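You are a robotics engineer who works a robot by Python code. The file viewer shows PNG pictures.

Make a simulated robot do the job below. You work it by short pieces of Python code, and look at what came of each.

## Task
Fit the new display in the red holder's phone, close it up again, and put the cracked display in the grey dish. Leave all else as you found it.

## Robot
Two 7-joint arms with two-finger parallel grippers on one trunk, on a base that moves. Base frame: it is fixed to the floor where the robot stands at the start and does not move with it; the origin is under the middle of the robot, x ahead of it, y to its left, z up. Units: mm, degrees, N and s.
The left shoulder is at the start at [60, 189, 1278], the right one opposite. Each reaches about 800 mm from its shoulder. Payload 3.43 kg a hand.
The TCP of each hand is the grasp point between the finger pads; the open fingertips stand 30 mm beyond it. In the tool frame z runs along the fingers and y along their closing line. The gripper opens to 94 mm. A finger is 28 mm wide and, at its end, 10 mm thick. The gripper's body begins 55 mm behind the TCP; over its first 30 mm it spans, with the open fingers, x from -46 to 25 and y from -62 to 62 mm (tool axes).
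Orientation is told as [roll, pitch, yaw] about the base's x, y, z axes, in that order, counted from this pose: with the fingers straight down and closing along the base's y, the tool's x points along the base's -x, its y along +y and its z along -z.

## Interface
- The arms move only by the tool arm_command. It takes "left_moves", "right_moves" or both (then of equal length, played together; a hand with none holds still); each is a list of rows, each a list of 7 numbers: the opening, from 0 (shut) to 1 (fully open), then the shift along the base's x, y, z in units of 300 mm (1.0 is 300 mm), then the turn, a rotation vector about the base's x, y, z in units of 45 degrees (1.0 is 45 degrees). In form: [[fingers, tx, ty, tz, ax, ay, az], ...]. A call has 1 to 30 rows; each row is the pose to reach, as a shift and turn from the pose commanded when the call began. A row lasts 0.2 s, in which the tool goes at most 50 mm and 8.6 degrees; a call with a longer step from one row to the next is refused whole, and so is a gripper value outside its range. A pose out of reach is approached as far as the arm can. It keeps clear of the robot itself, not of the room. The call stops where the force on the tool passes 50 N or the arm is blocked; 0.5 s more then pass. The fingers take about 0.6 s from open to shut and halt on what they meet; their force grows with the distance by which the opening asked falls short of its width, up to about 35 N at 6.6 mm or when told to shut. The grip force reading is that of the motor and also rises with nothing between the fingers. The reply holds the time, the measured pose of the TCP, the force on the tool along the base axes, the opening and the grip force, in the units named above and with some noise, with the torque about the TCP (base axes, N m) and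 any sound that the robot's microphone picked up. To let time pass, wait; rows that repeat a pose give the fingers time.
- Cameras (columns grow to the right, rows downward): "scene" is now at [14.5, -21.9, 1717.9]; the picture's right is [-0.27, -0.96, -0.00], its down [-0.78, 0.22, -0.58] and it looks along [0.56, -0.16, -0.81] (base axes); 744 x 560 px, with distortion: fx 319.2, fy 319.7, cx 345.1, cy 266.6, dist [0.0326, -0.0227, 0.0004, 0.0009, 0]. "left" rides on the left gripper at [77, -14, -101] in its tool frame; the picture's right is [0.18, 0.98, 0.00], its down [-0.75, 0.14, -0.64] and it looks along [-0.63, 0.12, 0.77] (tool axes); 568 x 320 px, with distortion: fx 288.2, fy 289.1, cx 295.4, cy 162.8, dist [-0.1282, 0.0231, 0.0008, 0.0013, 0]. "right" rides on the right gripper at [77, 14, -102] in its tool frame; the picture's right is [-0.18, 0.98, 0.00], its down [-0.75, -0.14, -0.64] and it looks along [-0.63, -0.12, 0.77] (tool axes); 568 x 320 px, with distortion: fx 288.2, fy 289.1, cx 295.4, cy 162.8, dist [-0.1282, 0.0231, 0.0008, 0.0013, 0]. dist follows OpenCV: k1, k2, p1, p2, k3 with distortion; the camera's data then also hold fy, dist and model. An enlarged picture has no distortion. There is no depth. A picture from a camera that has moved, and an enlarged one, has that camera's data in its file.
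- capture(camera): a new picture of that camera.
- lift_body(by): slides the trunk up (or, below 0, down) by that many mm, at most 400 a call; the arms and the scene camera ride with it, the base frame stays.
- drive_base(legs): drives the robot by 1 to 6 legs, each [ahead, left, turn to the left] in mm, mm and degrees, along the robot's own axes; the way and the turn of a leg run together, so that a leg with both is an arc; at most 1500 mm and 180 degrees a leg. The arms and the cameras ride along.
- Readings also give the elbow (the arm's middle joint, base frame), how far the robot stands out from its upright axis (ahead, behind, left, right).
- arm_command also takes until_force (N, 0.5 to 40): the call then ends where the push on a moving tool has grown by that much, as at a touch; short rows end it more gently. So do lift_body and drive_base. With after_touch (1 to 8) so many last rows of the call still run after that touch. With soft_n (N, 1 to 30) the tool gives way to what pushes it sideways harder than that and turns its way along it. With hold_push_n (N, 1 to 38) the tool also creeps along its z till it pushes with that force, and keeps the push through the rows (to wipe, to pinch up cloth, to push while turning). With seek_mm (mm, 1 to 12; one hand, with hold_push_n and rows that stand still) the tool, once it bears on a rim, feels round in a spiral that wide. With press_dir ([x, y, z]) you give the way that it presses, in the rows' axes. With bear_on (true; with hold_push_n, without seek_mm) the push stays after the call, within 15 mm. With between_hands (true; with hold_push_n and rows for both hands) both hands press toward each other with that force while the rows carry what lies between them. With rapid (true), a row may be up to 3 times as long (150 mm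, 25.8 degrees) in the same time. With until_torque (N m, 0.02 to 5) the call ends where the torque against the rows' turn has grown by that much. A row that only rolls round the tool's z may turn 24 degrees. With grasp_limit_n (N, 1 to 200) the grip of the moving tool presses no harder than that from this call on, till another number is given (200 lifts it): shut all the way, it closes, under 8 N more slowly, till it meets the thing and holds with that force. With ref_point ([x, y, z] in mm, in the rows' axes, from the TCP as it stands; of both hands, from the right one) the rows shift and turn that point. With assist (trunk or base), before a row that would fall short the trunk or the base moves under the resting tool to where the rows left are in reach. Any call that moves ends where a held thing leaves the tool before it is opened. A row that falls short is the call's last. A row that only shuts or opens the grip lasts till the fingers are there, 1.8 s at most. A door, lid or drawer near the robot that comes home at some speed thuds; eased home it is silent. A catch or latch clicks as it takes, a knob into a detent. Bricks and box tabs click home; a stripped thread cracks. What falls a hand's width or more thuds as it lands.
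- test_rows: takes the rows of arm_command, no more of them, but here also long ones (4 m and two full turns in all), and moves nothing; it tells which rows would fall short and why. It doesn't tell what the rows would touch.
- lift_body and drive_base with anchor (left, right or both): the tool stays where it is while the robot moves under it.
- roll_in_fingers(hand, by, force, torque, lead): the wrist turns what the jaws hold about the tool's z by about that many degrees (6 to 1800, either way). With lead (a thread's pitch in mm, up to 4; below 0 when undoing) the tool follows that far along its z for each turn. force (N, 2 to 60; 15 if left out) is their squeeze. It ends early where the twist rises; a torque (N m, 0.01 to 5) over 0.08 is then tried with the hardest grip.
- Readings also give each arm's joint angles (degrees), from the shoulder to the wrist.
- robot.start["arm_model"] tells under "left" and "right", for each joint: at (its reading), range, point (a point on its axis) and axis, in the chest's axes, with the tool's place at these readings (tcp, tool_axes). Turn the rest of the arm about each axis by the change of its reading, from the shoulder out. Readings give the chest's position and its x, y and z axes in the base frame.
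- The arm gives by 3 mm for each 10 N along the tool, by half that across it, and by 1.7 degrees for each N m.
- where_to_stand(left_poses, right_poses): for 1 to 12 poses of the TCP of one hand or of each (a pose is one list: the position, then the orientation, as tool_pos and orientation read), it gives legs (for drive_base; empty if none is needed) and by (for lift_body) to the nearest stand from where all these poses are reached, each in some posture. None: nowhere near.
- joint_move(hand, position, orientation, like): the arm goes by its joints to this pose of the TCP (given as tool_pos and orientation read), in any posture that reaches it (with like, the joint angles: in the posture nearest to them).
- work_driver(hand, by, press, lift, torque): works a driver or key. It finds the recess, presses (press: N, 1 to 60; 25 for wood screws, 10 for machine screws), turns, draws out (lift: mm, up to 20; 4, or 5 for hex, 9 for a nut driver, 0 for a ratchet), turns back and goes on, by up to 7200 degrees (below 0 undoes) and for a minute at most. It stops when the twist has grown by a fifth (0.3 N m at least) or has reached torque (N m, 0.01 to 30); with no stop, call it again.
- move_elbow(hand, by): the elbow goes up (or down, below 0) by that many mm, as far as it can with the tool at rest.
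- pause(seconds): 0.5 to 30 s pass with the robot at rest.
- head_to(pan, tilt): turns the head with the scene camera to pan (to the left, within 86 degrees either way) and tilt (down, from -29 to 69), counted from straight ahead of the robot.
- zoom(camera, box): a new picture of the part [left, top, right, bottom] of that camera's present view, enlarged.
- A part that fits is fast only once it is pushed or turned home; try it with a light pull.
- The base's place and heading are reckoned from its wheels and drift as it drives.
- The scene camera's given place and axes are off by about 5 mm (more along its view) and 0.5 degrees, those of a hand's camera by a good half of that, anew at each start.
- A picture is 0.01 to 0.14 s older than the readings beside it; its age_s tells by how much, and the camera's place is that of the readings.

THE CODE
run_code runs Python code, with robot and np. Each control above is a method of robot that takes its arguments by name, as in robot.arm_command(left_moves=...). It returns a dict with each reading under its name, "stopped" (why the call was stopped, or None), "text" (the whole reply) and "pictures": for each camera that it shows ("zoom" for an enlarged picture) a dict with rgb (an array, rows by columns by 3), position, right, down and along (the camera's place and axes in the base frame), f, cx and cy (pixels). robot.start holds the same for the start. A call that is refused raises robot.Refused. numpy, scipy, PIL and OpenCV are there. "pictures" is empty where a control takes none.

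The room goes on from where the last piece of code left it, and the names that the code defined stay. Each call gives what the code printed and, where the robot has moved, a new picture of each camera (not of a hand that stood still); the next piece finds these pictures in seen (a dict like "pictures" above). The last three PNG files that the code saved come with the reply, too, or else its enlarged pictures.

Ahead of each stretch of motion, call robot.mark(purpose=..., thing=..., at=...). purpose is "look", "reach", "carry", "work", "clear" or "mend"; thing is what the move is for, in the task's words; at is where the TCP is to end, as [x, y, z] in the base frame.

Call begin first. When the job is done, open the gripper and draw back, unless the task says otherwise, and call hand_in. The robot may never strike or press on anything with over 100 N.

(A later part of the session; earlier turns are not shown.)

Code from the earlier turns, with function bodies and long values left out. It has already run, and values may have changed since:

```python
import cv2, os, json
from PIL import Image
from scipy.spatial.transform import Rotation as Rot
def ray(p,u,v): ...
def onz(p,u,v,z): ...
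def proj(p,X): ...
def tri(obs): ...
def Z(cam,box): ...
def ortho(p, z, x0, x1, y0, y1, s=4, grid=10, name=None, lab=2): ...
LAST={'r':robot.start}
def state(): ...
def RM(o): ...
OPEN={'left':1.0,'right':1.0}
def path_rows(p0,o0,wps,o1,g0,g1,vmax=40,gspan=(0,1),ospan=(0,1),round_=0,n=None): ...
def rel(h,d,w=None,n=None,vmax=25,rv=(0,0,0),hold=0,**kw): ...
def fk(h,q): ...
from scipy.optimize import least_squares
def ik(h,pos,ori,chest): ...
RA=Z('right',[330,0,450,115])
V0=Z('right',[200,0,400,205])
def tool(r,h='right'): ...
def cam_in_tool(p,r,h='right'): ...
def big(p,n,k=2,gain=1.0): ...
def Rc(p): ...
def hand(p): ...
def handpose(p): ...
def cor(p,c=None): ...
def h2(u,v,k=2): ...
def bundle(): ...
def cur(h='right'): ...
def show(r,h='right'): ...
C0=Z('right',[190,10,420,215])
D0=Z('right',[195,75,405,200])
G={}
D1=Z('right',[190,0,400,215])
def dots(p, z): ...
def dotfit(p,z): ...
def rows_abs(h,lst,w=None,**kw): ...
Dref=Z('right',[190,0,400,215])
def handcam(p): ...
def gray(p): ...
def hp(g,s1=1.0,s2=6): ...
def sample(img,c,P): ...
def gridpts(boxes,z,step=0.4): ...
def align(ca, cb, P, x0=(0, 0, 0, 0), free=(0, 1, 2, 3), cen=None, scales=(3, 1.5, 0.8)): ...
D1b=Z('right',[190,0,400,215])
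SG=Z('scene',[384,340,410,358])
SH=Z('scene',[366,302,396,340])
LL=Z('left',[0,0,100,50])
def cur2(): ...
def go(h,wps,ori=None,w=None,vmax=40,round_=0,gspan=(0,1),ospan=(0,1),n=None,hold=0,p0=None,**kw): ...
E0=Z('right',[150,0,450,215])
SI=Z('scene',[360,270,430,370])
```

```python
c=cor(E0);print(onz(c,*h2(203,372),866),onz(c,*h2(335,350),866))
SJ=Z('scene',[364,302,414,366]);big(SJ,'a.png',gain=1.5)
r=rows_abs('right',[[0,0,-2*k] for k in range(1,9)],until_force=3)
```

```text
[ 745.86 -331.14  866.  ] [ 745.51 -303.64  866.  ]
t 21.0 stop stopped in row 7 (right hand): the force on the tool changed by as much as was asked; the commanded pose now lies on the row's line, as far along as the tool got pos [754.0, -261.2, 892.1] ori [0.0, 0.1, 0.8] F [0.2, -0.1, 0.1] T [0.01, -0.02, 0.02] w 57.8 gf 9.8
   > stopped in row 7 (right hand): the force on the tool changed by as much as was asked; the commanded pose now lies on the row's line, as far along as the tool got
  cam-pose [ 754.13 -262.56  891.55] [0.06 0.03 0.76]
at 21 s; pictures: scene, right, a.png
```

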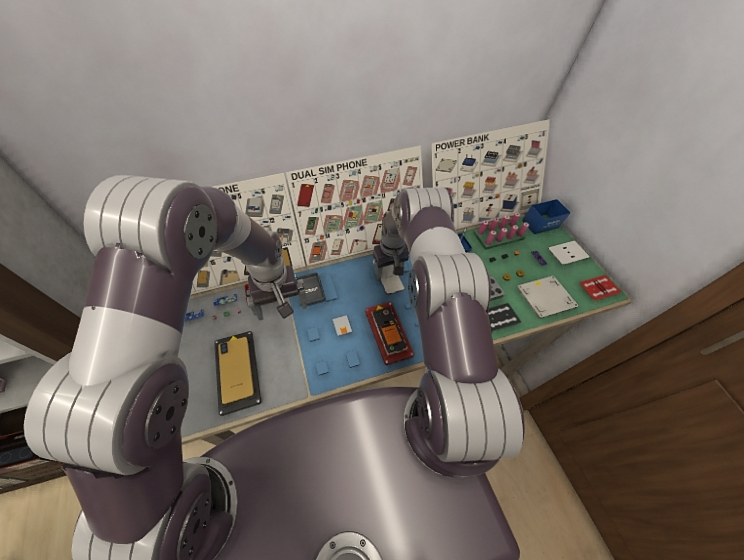

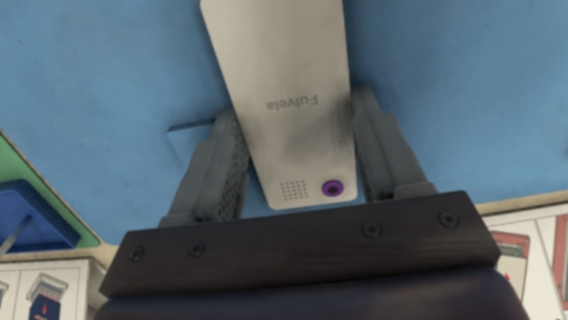

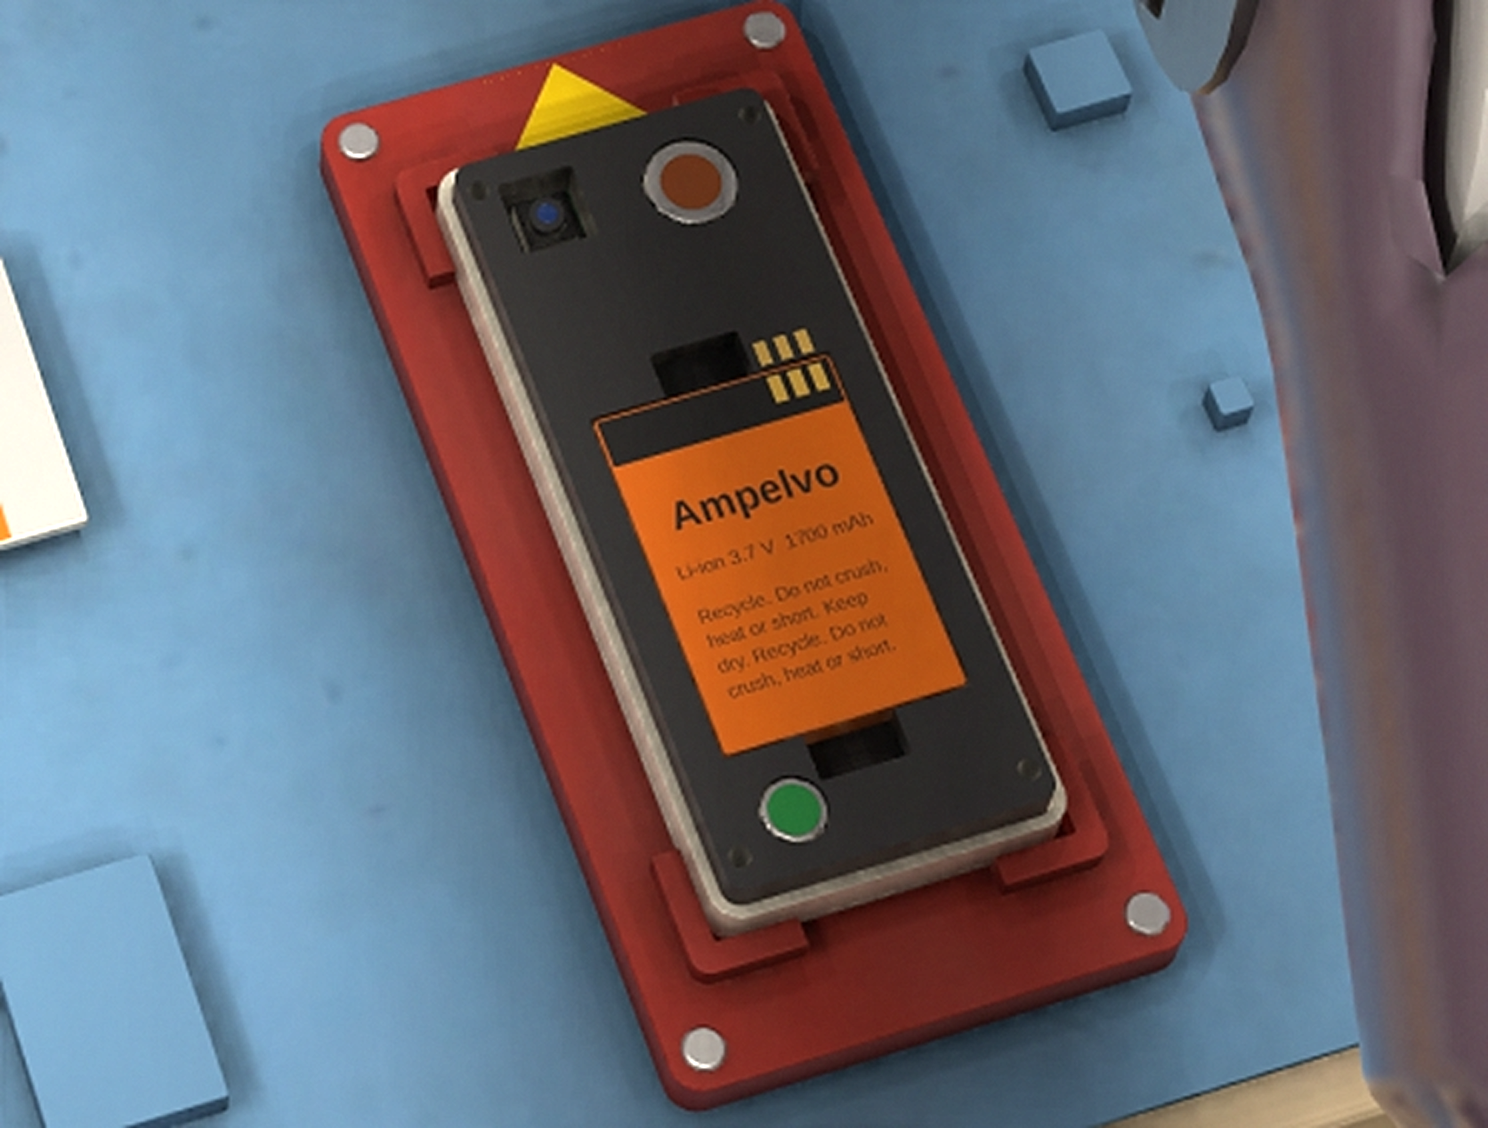

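```python
G['cover_down']=cur2();Ecov=Z('right',[190,0,400,215])
robot.mark(purpose='clear',thing="phone's back cover",at=[754,-262,920])
r=rows_abs('right',[[0,0,0]],w=61.5)
Ecov_open=Z('right',[190,0,400,215])
robot.mark(purpose='reach',thing="phone's inner frame with the battery",at=[569.5,-194.5,924])
p,_=cur2()
r=go('right',[[p[0],p[1],935],[569.5,-194.5,940],[569.5,-194.5,924]],ori=[0,0,0.95],w=66,gspan=(.15,.6),round_=[22,14],vmax=42)
M0=Z('right',[190,0,400,215]);big(M0,'a.png',gain=1.5)
M1=Z('right',[235,115,385,205]);big(M1,'b.png',gain=1.8)
M2=Z('right',[195,0,375,105]);big(M2,'c.png',gain=1.8)
```

```text
t 21.6 stop None pos [754.3, -260.8, 891.9] ori [0.0, 0.2, 0.8] F [0.5, 0.5, 1.1] T [-0.03, -0.01, 0.01] w 61.8 gf 0.4
  cam-pose [ 754.39 -262.16  891.44] [0.08 0.1  0.73]
t 23.9 stop None pos [569.2, -196.6, 923.8] ori [-0.1, -0.1, 1.2] F [-0.8, 0.6, 1.3] T [0.0, -0.01, -0.01] w 66.5 gf 0.0
  cam-pose [ 569.67 -195.18  923.5 ] [ 0.09 -0.17  1.22]
at 24 s; pictures: scene, right, a.png, b.png, c.png
```

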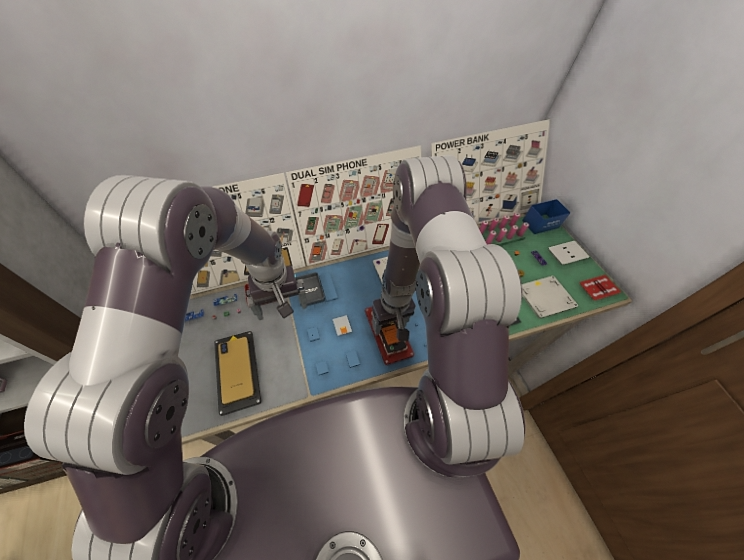

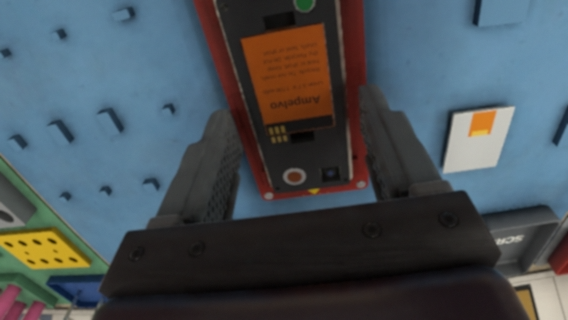

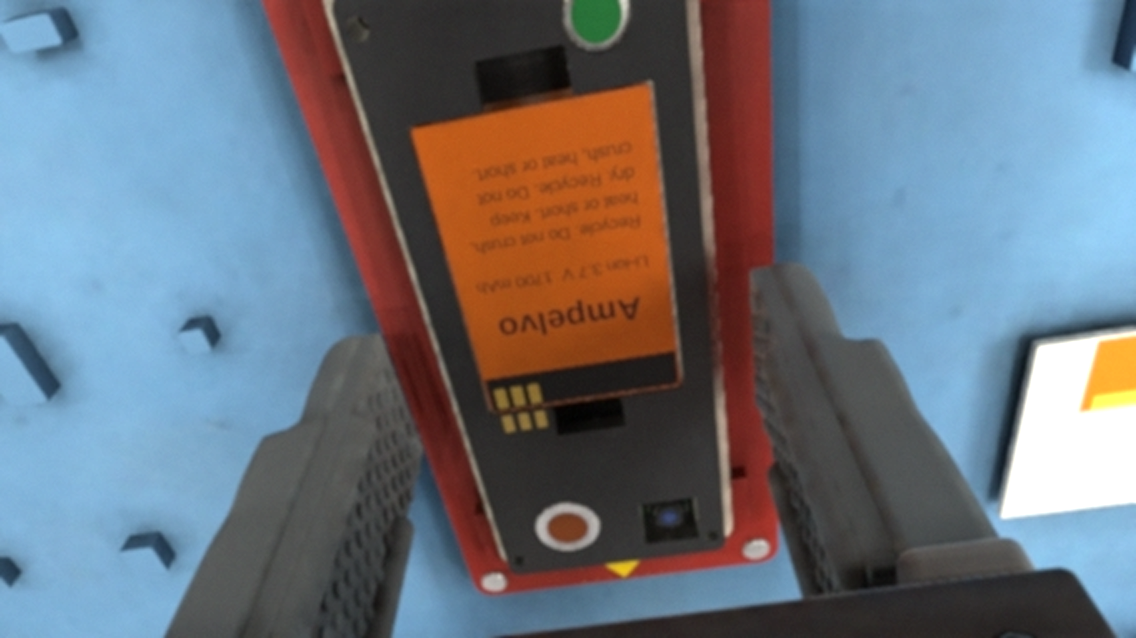

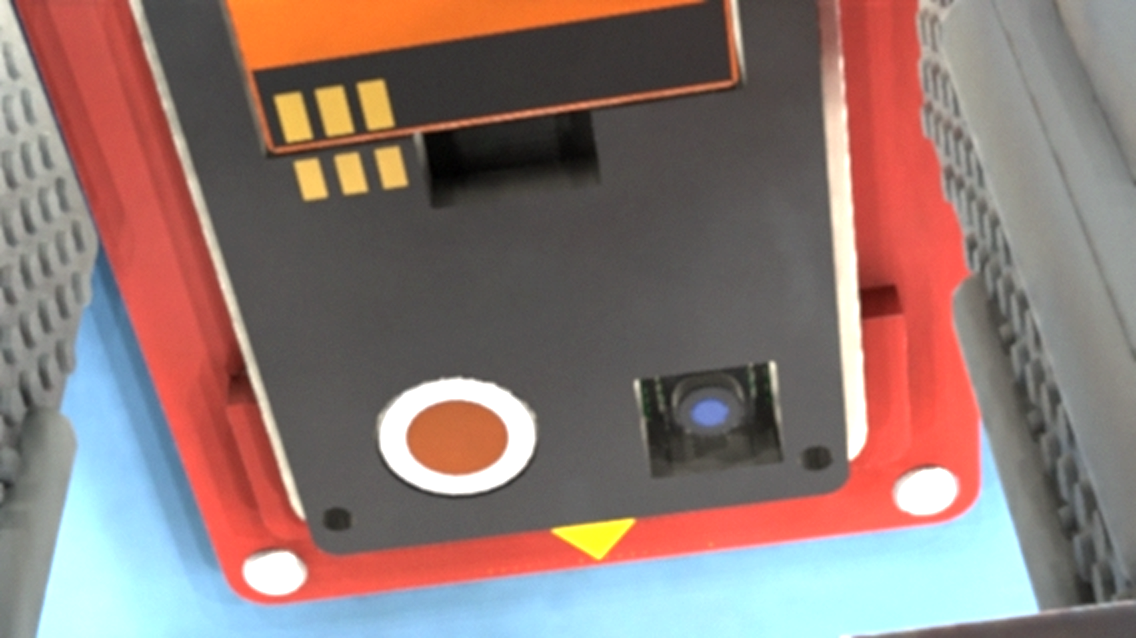

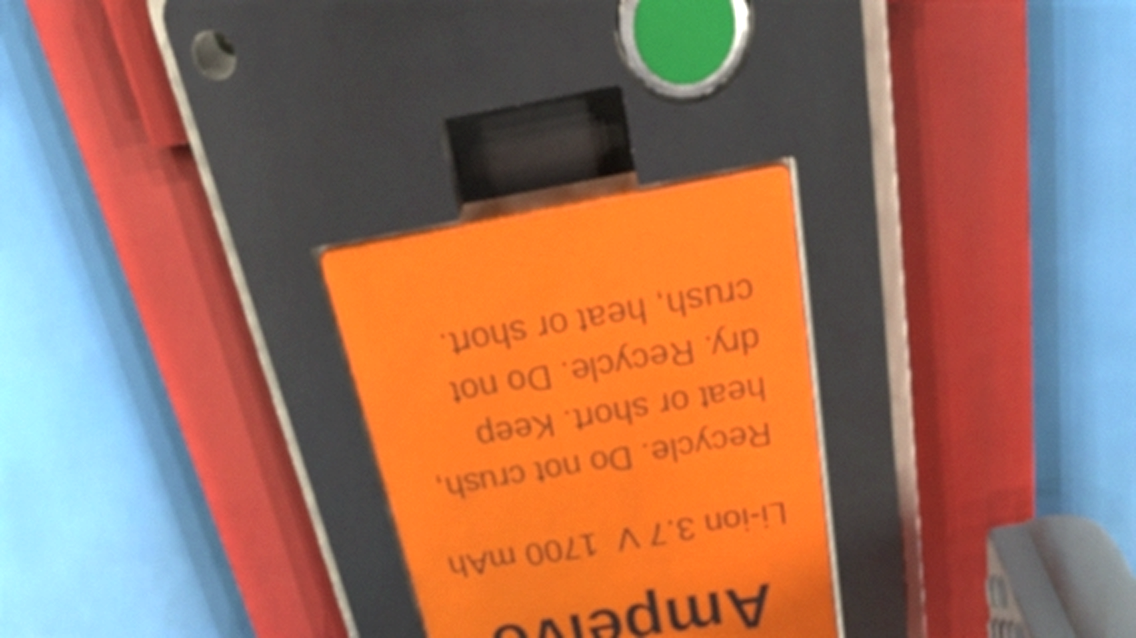

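```python
def mosaic(cam='right',f=1000,us=(0,130,260,390),vs=(0,70,135),bw=178,bh=100):
    tiles=[Z(cam,[u,v,u+bw,v+bh]) for u in us for v in vs]
    cx,cy=1.16*f,0.62*f;W,H=int(2.2*f),int(0.9*f)
    U,V=np.meshgrid(np.arange(W),np.arange(H));a=(U-cx)/f;b=(V-cy)/f
    acc=np.zeros((H,W,3),np.float32);ws=np.zeros((H,W),np.float32)
    for t in tiles:
        u=(a*t['f']+t['cx']).astype(np.float32);v=(b*t['f']+t['cy']).astype(np.float32);h,w=t['rgb'].shape[:2]
        wt=np.clip(np.minimum(np.minimum(u,w-1-u),np.minimum(v,h-1-v)),0,60).astype(np.float32)
        acc+=cv2.remap(t['rgb'],u,v,cv2.INTER_LINEAR)*wt[...,None];ws+=wt
    q={k:tiles[0][k] for k in('position','right','down','along')};q.update(f=f,cx=cx,cy=cy,rgb=(acc/np.maximum(ws,1e-6)[...,None]).astype(np.uint8),valid=ws>0)
    q['w']=state()[cam+'_grip_width']
    return q
import time
t0=time.time();MM=mosaic();print(time.time()-t0)
Image.fromarray(MM['rgb']).save('a.png')
# holder registration against the earlier view C0
Ph=np.vstack([gridpts([(645,657,-236,-224),(644,656,-163,-150)],868.8),gridpts([(525,550,-243,-233),(522,545,-158,-148)],868.3)])
x,q=align(cor(C0),cor(MM),Ph,cen=(570,-194.5,868.5));print(x,q)
ortho(cor(MM),883.5,505,660,-245,-145,s=6,grid=5,name='b.png');
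```

```text
7.9972639083862305
[ 0.87 -0.28 -1.48 -0.26  0.    0.  ] 0.7164301
at 24 s; pictures: b.png
```

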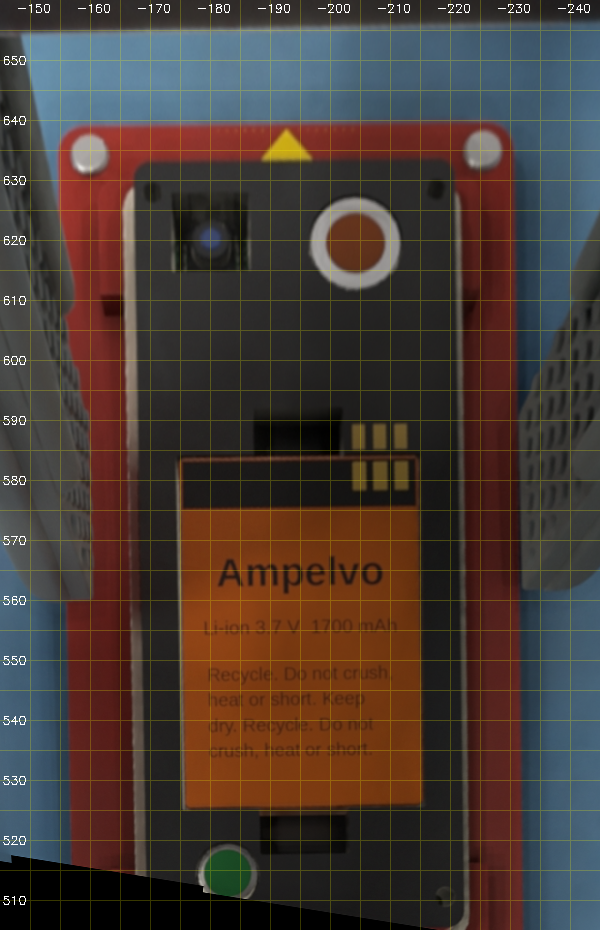

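View /workdir/runs/start0/a.png

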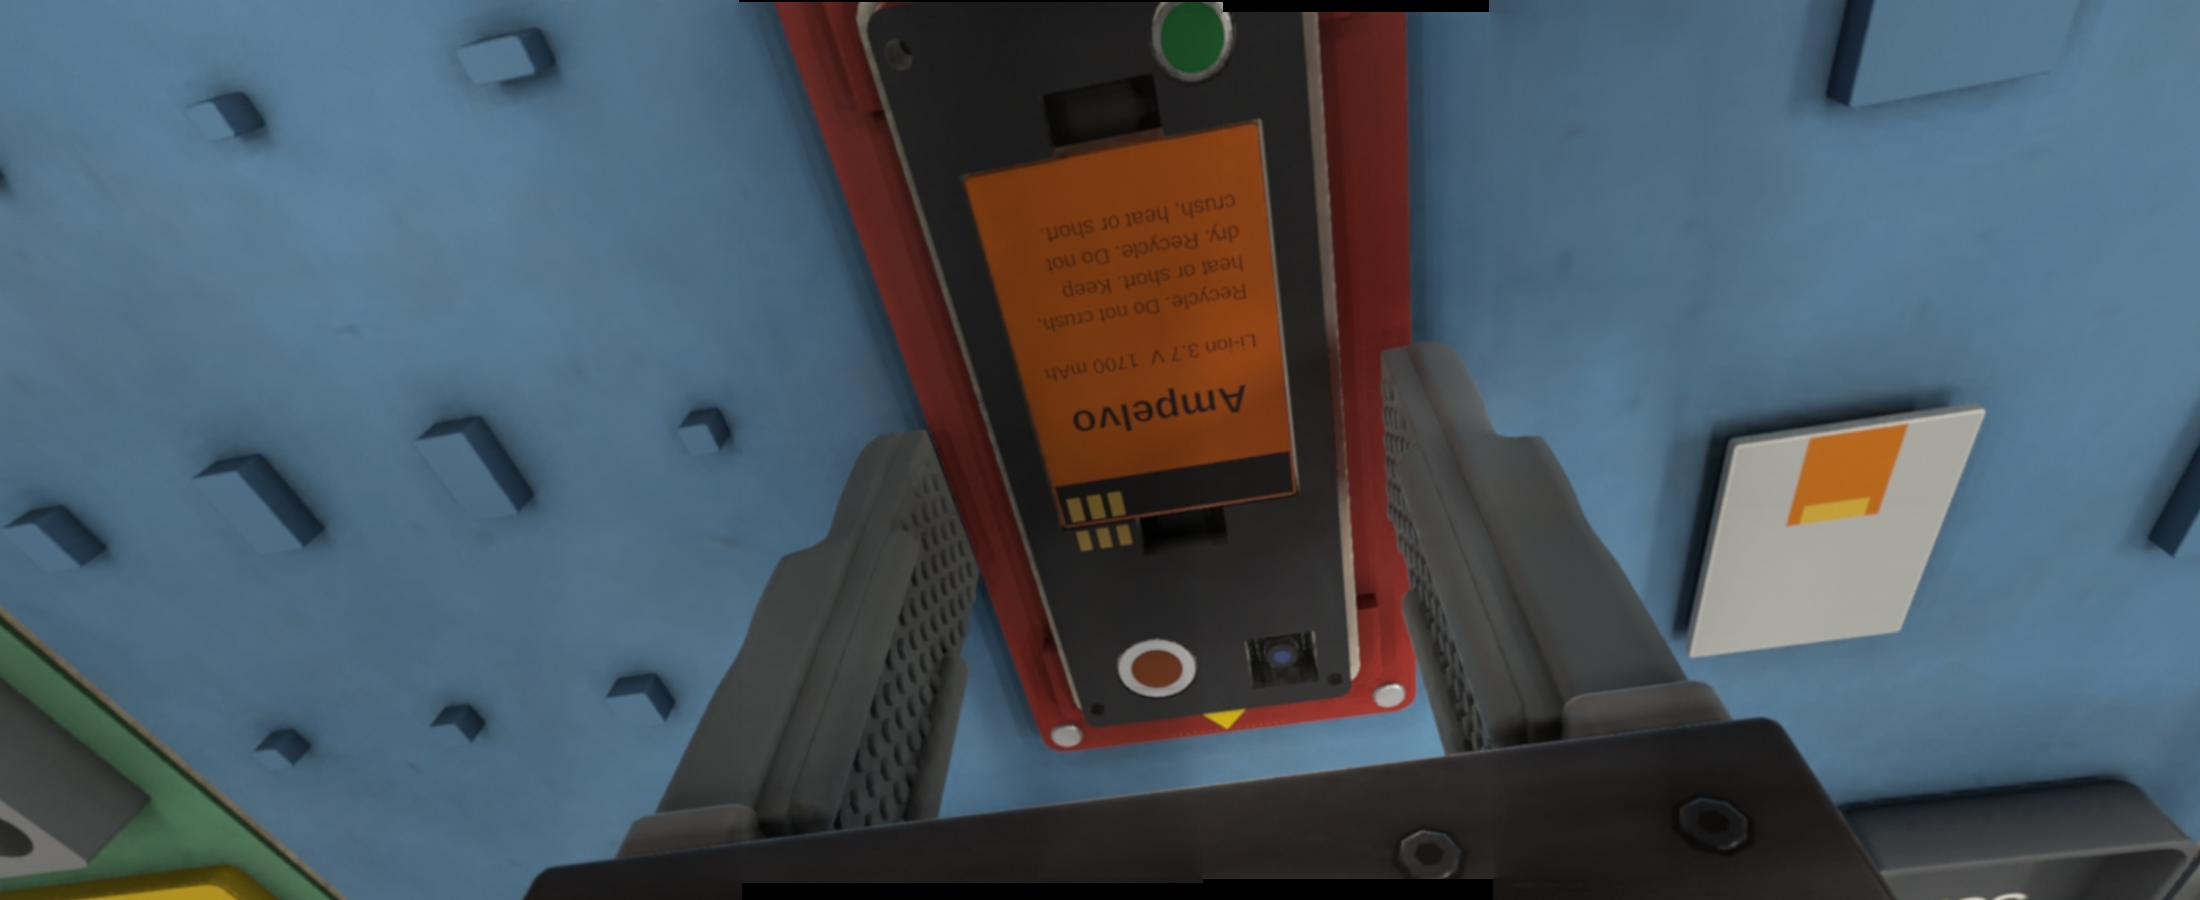

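```python
REF=cor(MM)
lm_px=[(497,58,864),(212,120,864),(700,436,864),(466,474,864),(250,508,864),(42,545,864),(636,702,864),(452,728,864),(278,751,864),
       (1852,104,864),(1067,736,869),(1389,695,869),(1226,724,868.5),(1366,605,872.5),(2172,553,864)]
LMS=[(REF,onz(REF,u,v,z),(7 if z<866 else 4.5)) for u,v,z in lm_px]
DISP_LM=[(REF,onz(REF,u,v,866.5),6) for u,v in[(1735,445),(1983,411),(1692,655),(1899,630),(1835,508)]]
def patch(c,X,hs,s=5,R=None):
    n=int(hs*s);g=np.arange(-n,n+1)/s;A,B=np.meshgrid(g,g,indexing='ij')
    D=np.c_[A.ravel(),B.ravel(),np.zeros(A.size)]
    if R is not None: D=R.apply(D)
    uv=proj(c,D+X);H,W=c['rgb'].shape[:2]
    if uv.min()<0 or uv[:,0].max()>W-1 or uv[:,1].max()>H-1: return None
    u=uv[:,0].reshape(A.shape).astype(np.float32);v=uv[:,1].reshape(A.shape).astype(np.float32)
    if 'valid' in c and not c['valid'][v.astype(int),u.astype(int)].all(): return None
    im=cv2.remap(c['rgb'],u,v,cv2.INTER_LINEAR).astype(np.float32)
    im=np.log(im+12);return cv2.GaussianBlur(im,(0,0),1.2)-cv2.GaussianBlur(im,(0,0),9)
def match(ref,X,hs,c,Xg=None,srch=3.5,s=5,R=None):
    Xg=X if Xg is None else Xg
    T=patch(ref,X,hs,s);I=patch(c,Xg,hs+srch,s,R)
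    if T is None or I is None: return None,0
    m=cv2.matchTemplate(I,T,cv2.TM_CCOEFF_NORMED);i,j=np.unravel_index(m.argmax(),m.shape)
    if i in(0,m.shape[0]-1) or j in(0,m.shape[1]-1): return None,0
    di=.5*(m[i-1,j]-m[i+1,j])/(m[i-1,j]-2*m[i,j]+m[i+1,j]);dj=.5*(m[i,j-1]-m[i,j+1])/(m[i,j-1]-2*m[i,j]+m[i,j+1])
    d=np.array([(i+di-(m.shape[0]-1)/2)/s,(j+dj-(m.shape[1]-1)/2)/s,0])
    if R is not None: d=R.apply(d)
    return proj(c,Xg+d)[0],m[i,j]
def moved(p,x):
    t,_=hand(p);R=Rot.from_rotvec(x[3:],degrees=True).as_matrix();q=dict(p)
    q['position']=t+R@(p['position']-t)+x[:3]
    for k in('right','down','along'): q[k]=R@p[k]
    return q
def locate(p,lms=None,thr=0.75,verbose=True):
    lms=LMS+DISP_LM if lms is None else lms;x=np.zeros(6)
    for it in range(2):
        c=cor(moved(p,x));ob=[]
        for i,(ref,X,hs) in enumerate(lms):
            uv,q=match(ref,X,hs,c,srch=3.5 if it==0 else 2)
            if q>thr: ob.append((X,uv,i))
        if not ob: print('no marks');return p
        XX=np.array([o[0] for o in ob]);UV=np.array([o[1] for o in ob])
        def f(x): return np.r_[x[:3]/1.0,x[3:]/.12,((proj(cor(moved(p,x)),XX)-UV)/p['f']*200/.15).ravel()]
        s=least_squares(f,x+1e-3,loss='soft_l1',diff_step=None);x=s.x
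    q=moved(p,x);t,o=handpose(q)
    if verbose: print('fix',t,o,'corr',x,'marks',[o_[2] for o_ in ob],'rms mm %.2f'%(0.15*np.sqrt(np.mean(s.fun[6:]**2))))
    return q
for n,p in (('MM',MM),('C0',C0),('D1',D1),('Dref',Dref),('D1b',D1b),('V0',V0),('D0',D0)):
    print(n,end=' ');locate(p)
```

```text
MM fix [ 569.61 -195.16  923.53] [ 0.08 -0.19  1.21] corr [-0.06  0.02  0.03 -0.01 -0.02 -0.02] marks [1, 2, 3, 4, 6, 7, 8, 9, 10, 11, 12, 13, 15, 16, 17, 18, 19] rms mm 0.28
C0 fix [ 570.7  -194.94  921.62] [ 0.28 -0.16  0.98] corr [ 0.14 -0.79 -0.82  0.11 -0.03 -0.01] marks [2, 6, 11, 13, 15] rms mm 0.32
D1 fix [ 570.65 -195.05  919.39] [0.09 0.24 0.86] corr [ 1.3  -0.06 -0.24  0.05 -0.03 -0.13] marks [2, 6, 15] rms mm 0.04
Dref fix [ 571.29 -195.04  912.14] [0.18 0.1  0.75] corr [ 1.    0.09  0.68  0.09 -0.06 -0.  ] marks [2, 6, 13, 15] rms mm 0.23
D1b fix [ 570.77 -194.37  924.25] [ 0.02 -0.01  0.7 ] corr [-0.21 -0.33 -0.25  0.03 -0.01 -0.09] marks [2, 6, 15] rms mm 0.04
V0 fix [ 529.86 -201.49  964.76] [-0.16  0.14  1.01] corr [ 0.76 -0.51 -0.86  0.02  0.05 -0.12] marks [3, 9, 10, 11, 13] rms mm 0.29
D0 no marks
at 24 s; pictures: none, as the robot has not moved
```

```python
def patch(c,X,hs,s=5,R=None):
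    n0=int(round(hs*s));mg=15;n=n0+mg;g=np.arange(-n,n+1)/s;A,B=np.meshgrid(g,g,indexing='ij')
    D=np.c_[A.ravel(),B.ravel(),np.zeros(A.size)]
    if R is not None: D=R.apply(D)
    P=D+X-c['position'];zz=P@c['along']
    u=(P@c['right']/zz*c['f']+c['cx']).reshape(A.shape).astype(np.float32);v=(P@c['down']/zz*c['f']+c['cy']).reshape(A.shape).astype(np.float32)
    H,W=c['rgb'].shape[:2];ui,vi=u[mg:-mg,mg:-mg],v[mg:-mg,mg:-mg]
    if ui.min()<0 or vi.min()<0 or ui.max()>W-1 or vi.max()>H-1: return None
    if 'valid' in c and not c['valid'][vi.astype(int),ui.astype(int)].all(): return None
    im=cv2.remap(c['rgb'],u,v,cv2.INTER_LINEAR,borderMode=cv2.BORDER_REPLICATE).astype(np.float32)
    im=np.log(im+12);return np.ascontiguousarray((cv2.GaussianBlur(im,(0,0),1.2)-cv2.GaussianBlur(im,(0,0),5))[mg:-mg,mg:-mg])
def match(ref,X,hs,c,Xg=None,srch=3.6,s=5,R=None):
    Xg=X if Xg is None else Xg
    T=patch(ref,X,hs,s);I=patch(c,Xg,round(hs*s)/s+round(srch*s)/s,s,R)
    if T is None or I is None: return None,0
    m=cv2.matchTemplate(I,T,cv2.TM_CCOEFF_NORMED);i,j=np.unravel_index(m.argmax(),m.shape)
    if i in(0,m.shape[0]-1) or j in(0,m.shape[1]-1): return None,0
    di=.5*(m[i-1,j]-m[i+1,j])/(m[i-1,j]-2*m[i,j]+m[i+1,j]);dj=.5*(m[i,j-1]-m[i,j+1])/(m[i,j-1]-2*m[i,j]+m[i,j+1])
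    d=np.array([(i+di-(m.shape[0]-1)/2)/s,(j+dj-(m.shape[1]-1)/2)/s,0])
    if R is not None: d=R.apply(d)
    return proj(c,Xg+d)[0],m[i,j]
FX={}
for n,p in (('MM',MM),('C0',C0),('D1',D1),('Dref',Dref),('D1b',D1b),('V0',V0),('RA',RA)):
    print(n,end=' ');FX[n]=locate(p,thr=0.7)
```

```text
MM fix [ 569.67 -195.18  923.5 ] [ 0.09 -0.17  1.22] corr [-0. -0. -0.  0. -0. -0.] marks [1, 2, 3, 4, 6, 7, 8, 9, 10, 11, 12, 13, 15, 16, 17, 18, 19] rms mm 0.00
C0 fix [ 570.74 -194.87  921.62] [ 0.27 -0.13  0.97] corr [ 0.18 -0.72 -0.81  0.11  0.   -0.02] marks [2, 6, 10, 11, 13, 15] rms mm 0.36
D1 fix [ 570.65 -195.    919.39] [0.1  0.24 0.85] corr [ 1.29 -0.01 -0.25  0.05 -0.03 -0.14] marks [2, 6, 15] rms mm 0.04
Dref fix [ 571.28 -194.97  912.11] [0.17 0.11 0.74] corr [ 0.99  0.16  0.64  0.08 -0.05 -0.01] marks [2, 6, 13, 15] rms mm 0.25
D1b fix [ 570.76 -194.34  924.25] [ 0.04 -0.01  0.69] corr [-0.22 -0.3  -0.24  0.04 -0.01 -0.1 ] marks [2, 6, 15] rms mm 0.05
V0 fix [ 529.13 -201.6   965.08] [-0.11  0.09  1.05] corr [ 0.03 -0.62 -0.54  0.07 -0.   -0.09] marks [3, 10, 11, 13] rms mm 0.37
RA fix [ 552.11 -291.43 1071.81] [ 0.09 -0.01  0.16] corr [-0.89 -0.26  0.08 -0.02  0.03  0.05] marks [10, 11, 15] rms mm 0.13
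at 24 s; pictures: none, as the robot has not moved
```

```python
LL=Z('left',[5,0,85,30]);big(LL,'c.png',gain=1.8)
a=handcam(Dref);b=handcam(Ecov)
P=gridpts([(-18,-6,-15,15),(39,61,-20,25),(-55,-25,-34,-25),(-55,-25,25,34)],-28.1)
print(align(a,b,P,cen=(0,0,-28.1)))
print(align(a,handcam(Ecov_open),P,cen=(0,0,-28.1)))
```

```text
(array([ 0.21, -0.02, -0.27,  0.03,  0.  ,  0.  ]), np.float32(0.98518044))
(array([ 0.03, -0.4 , -0.11,  0.04,  0.  ,  0.  ]), np.float32(0.9834131))
at 24 s; pictures: c.png
```

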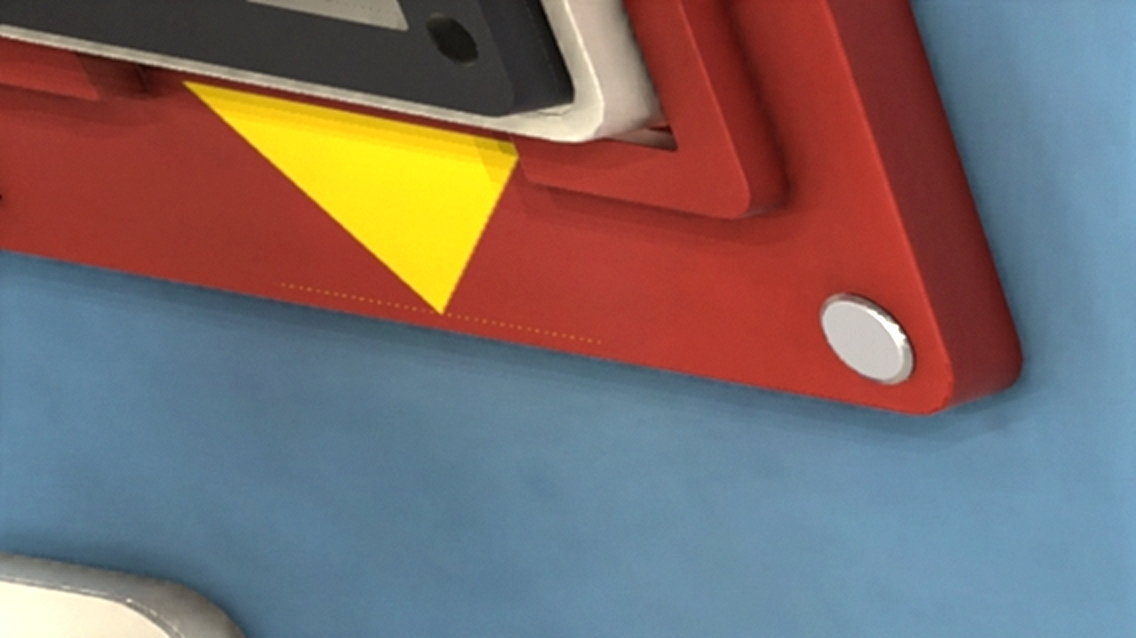

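```python
def wall(p,top,others,z,n=(0.0166,-1,0)):
    T=onz(p,*top,z);n=np.array(n);out=[]
    for uv in others:
        o,d=ray(p,*uv);out.append((o+d*((T-o)@n)/(d@n))[2]-z)
    return T,np.round(out,2)
print('holder',wall(LL,h2(906,250),[h2(984,250)],868.5))
print('mid',wall(LL,h2(487,30),[h2(549,30)],883.4))
print('shell',wall(LL,h2(578,30),[h2(636,30)],878.5))
print('bracket',wall(LL,h2(716,100),[h2(754,100)],872.5))
print(onz(LL,*h2(549,30),878.5))
```

```text
holder (array([ 636.07, -157.83,  868.5 ]), array([-9.45]))
mid (array([ 621.49, -174.01,  883.4 ]), array([-5.97]))
shell (array([ 621.36, -170.83,  878.5 ]), array([-5.87]))
bracket (array([ 626.05, -166.46,  872.5 ]), array([-4.11]))
[ 621.79 -173.13  878.5 ]
at 24 s; pictures: none, as the robot has not moved
```

```python
def mos2(): return mosaic(us=(40,180,330),vs=(0,95),bw=215,bh=121,f=850)
def fixnow(**k):
    m=mos2();return locate(m,**k)
def goto(q,tgt,ori,w=None,n=None,vmax=8,**kw):
    t,o=handpose(q);d=np.array(tgt,float)-t;rv=(RM(ori)*RM(o).inv()).as_rotvec(degrees=True)
    n=n or int(max(1,np.ceil(1.57*np.linalg.norm(d)/vmax)))
    us=[0.5-0.5*np.cos(np.pi*k/n) for k in range(1,n+1)]
    return rows_abs('right',[np.r_[d*u,rv*u] for u in us],w=w,**kw)
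r=goto(MM,[567.5,-195,912.1],[0,0,1.05],w=61)
q=fixnow()
```

```text
t 24.8 stop None pos [566.3, -195.2, 912.1] ori [0.0, 0.0, 1.4] F [-0.5, 0.1, 0.5] T [0.0, 0.02, -0.01] w 60.6 gf 0.1
  cam-pose [ 566.82 -193.27  912.51] [ 0.01 -0.01  1.34]
fix [ 567.7  -194.27  912.31] [0.07 0.01 1.27] corr [ 0.88 -1.   -0.2   0.06  0.02 -0.07] marks [2, 3, 6, 7, 8, 9, 10, 11, 13, 15, 16, 18, 19] rms mm 0.05
at 25 s; pictures: scene, right, 154_zoom.png, 155_zoom.png, 156_zoom.png
```

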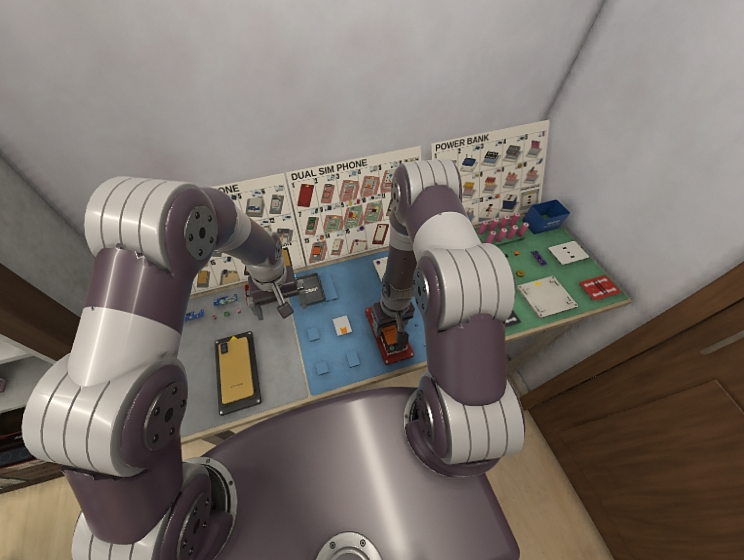

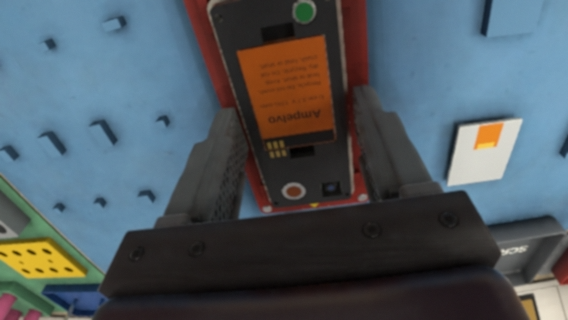

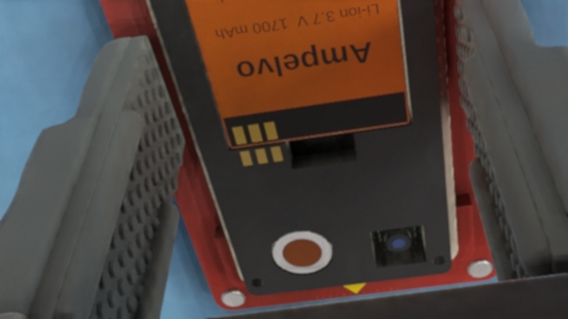

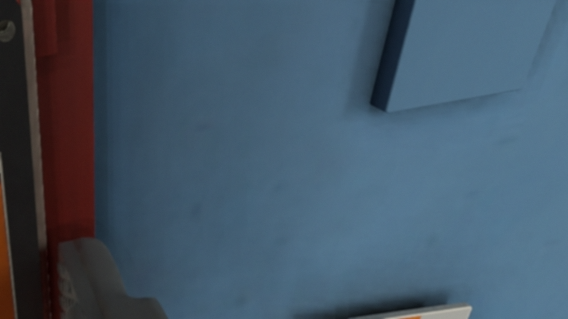

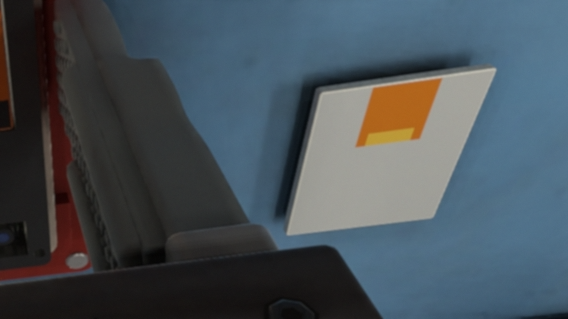

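```python
def height(qa,qb,x,y,z,hs=5):
    ca,cb=cor(qa),cor(qb);X=np.array([x,y,z],float);uv,s=match(ca,X,hs,cb)
    if uv is None: return None
    return tri([(ca,*proj(ca,X)[0]),(cb,*uv)]),round(float(s),2)
for xy in[(587,-208),(563,-195),(619,-204),(540,-195)]: print(height(MM,q,*xy,883))
qmid0=q
robot.mark(purpose='work',thing="phone's inner frame with the battery",at=[567.7,-194.9,924])
r=rows_abs('right',[[0,-0.4,0,0,0,-0.15]],w=0,grasp_limit_n=13)
qmid=fixnow();big(Z('right',[190,0,400,215]),'a.png',gain=1.5)
```

```text
((array([ 585.96, -207.71,  884.5 ]), [0.04, 0.04]), 0.99)
((array([ 562.18, -194.84,  884.56]), [0.04, 0.04]), 0.97)
((array([ 618.11, -203.84,  883.96]), [0.03, 0.03]), 0.99)
((array([ 539.24, -194.79,  885.11]), [0.05, 0.05]), 0.95)
t 26.8 stop None pos [566.2, -195.6, 912.4] ori [0.1, 0.1, 0.9] F [0.5, 2.4, 0.4] T [-0.03, -0.03, 0.05] w 52.6 gf 10.4
  cam-pose [ 566.98 -194.35  913.91] [0.09 0.12 0.88]
fix [ 567.62 -194.7   912.61] [0.04 0.15 0.83] corr [ 0.63 -0.35 -1.3  -0.06  0.02 -0.05] marks [2, 3, 6, 7, 8, 9, 10, 15, 16, 18, 19] rms mm 0.04
at 27 s; pictures: scene, right, a.png
```

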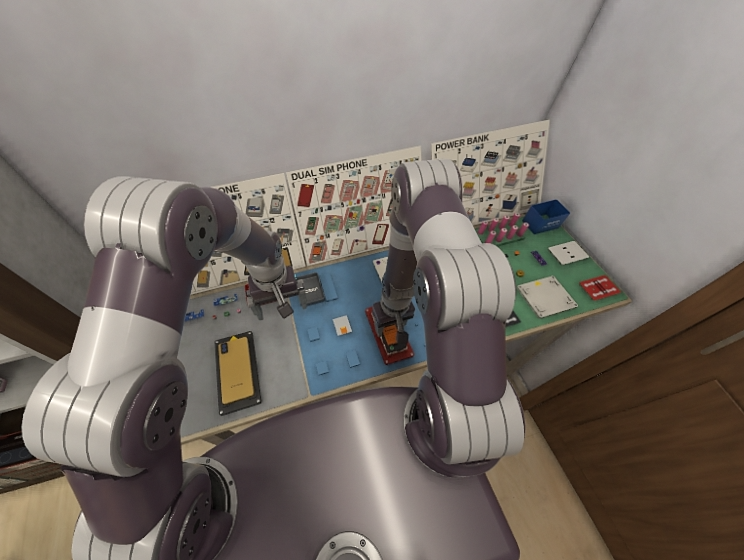

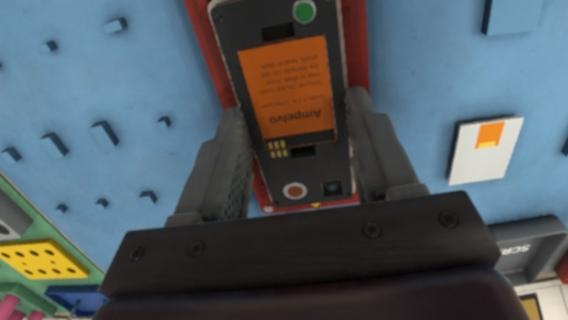

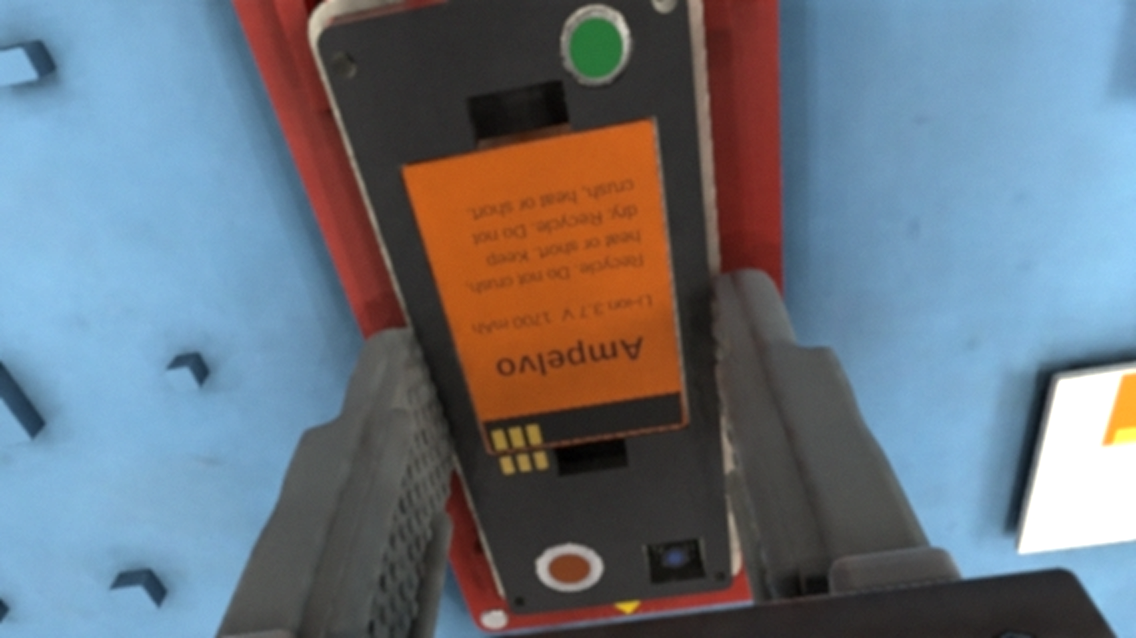

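```python
r=rows_abs('right',[[0,0,1.5],[0,0,3],[0,0,5],[0,0,7],[0,0,10],[0,0,13],[0,0,16]],until_force=12)
big(Z('right',[190,0,400,215]),'a.png',gain=1.5)
SG=Z('scene',[378,332,412,362]);big(SG,'b.png',k=1.5,gain=1.6)
LL=Z('left',[0,0,85,30]);big(LL,'c.png',gain=1.8)
```

```text
t 28.6 stop None pos [567.4, -195.1, 930.0] ori [0.2, 0.0, 1.0] F [-0.1, -0.3, -1.0] T [0.01, 0.0, -0.01] w 52.6 gf 10.2
   > heard: pop
  cam-pose [ 566.53 -193.84  929.78] [0.06 0.   1.01]
at 29 s; pictures: scene, right, a.png, b.png, c.png
```

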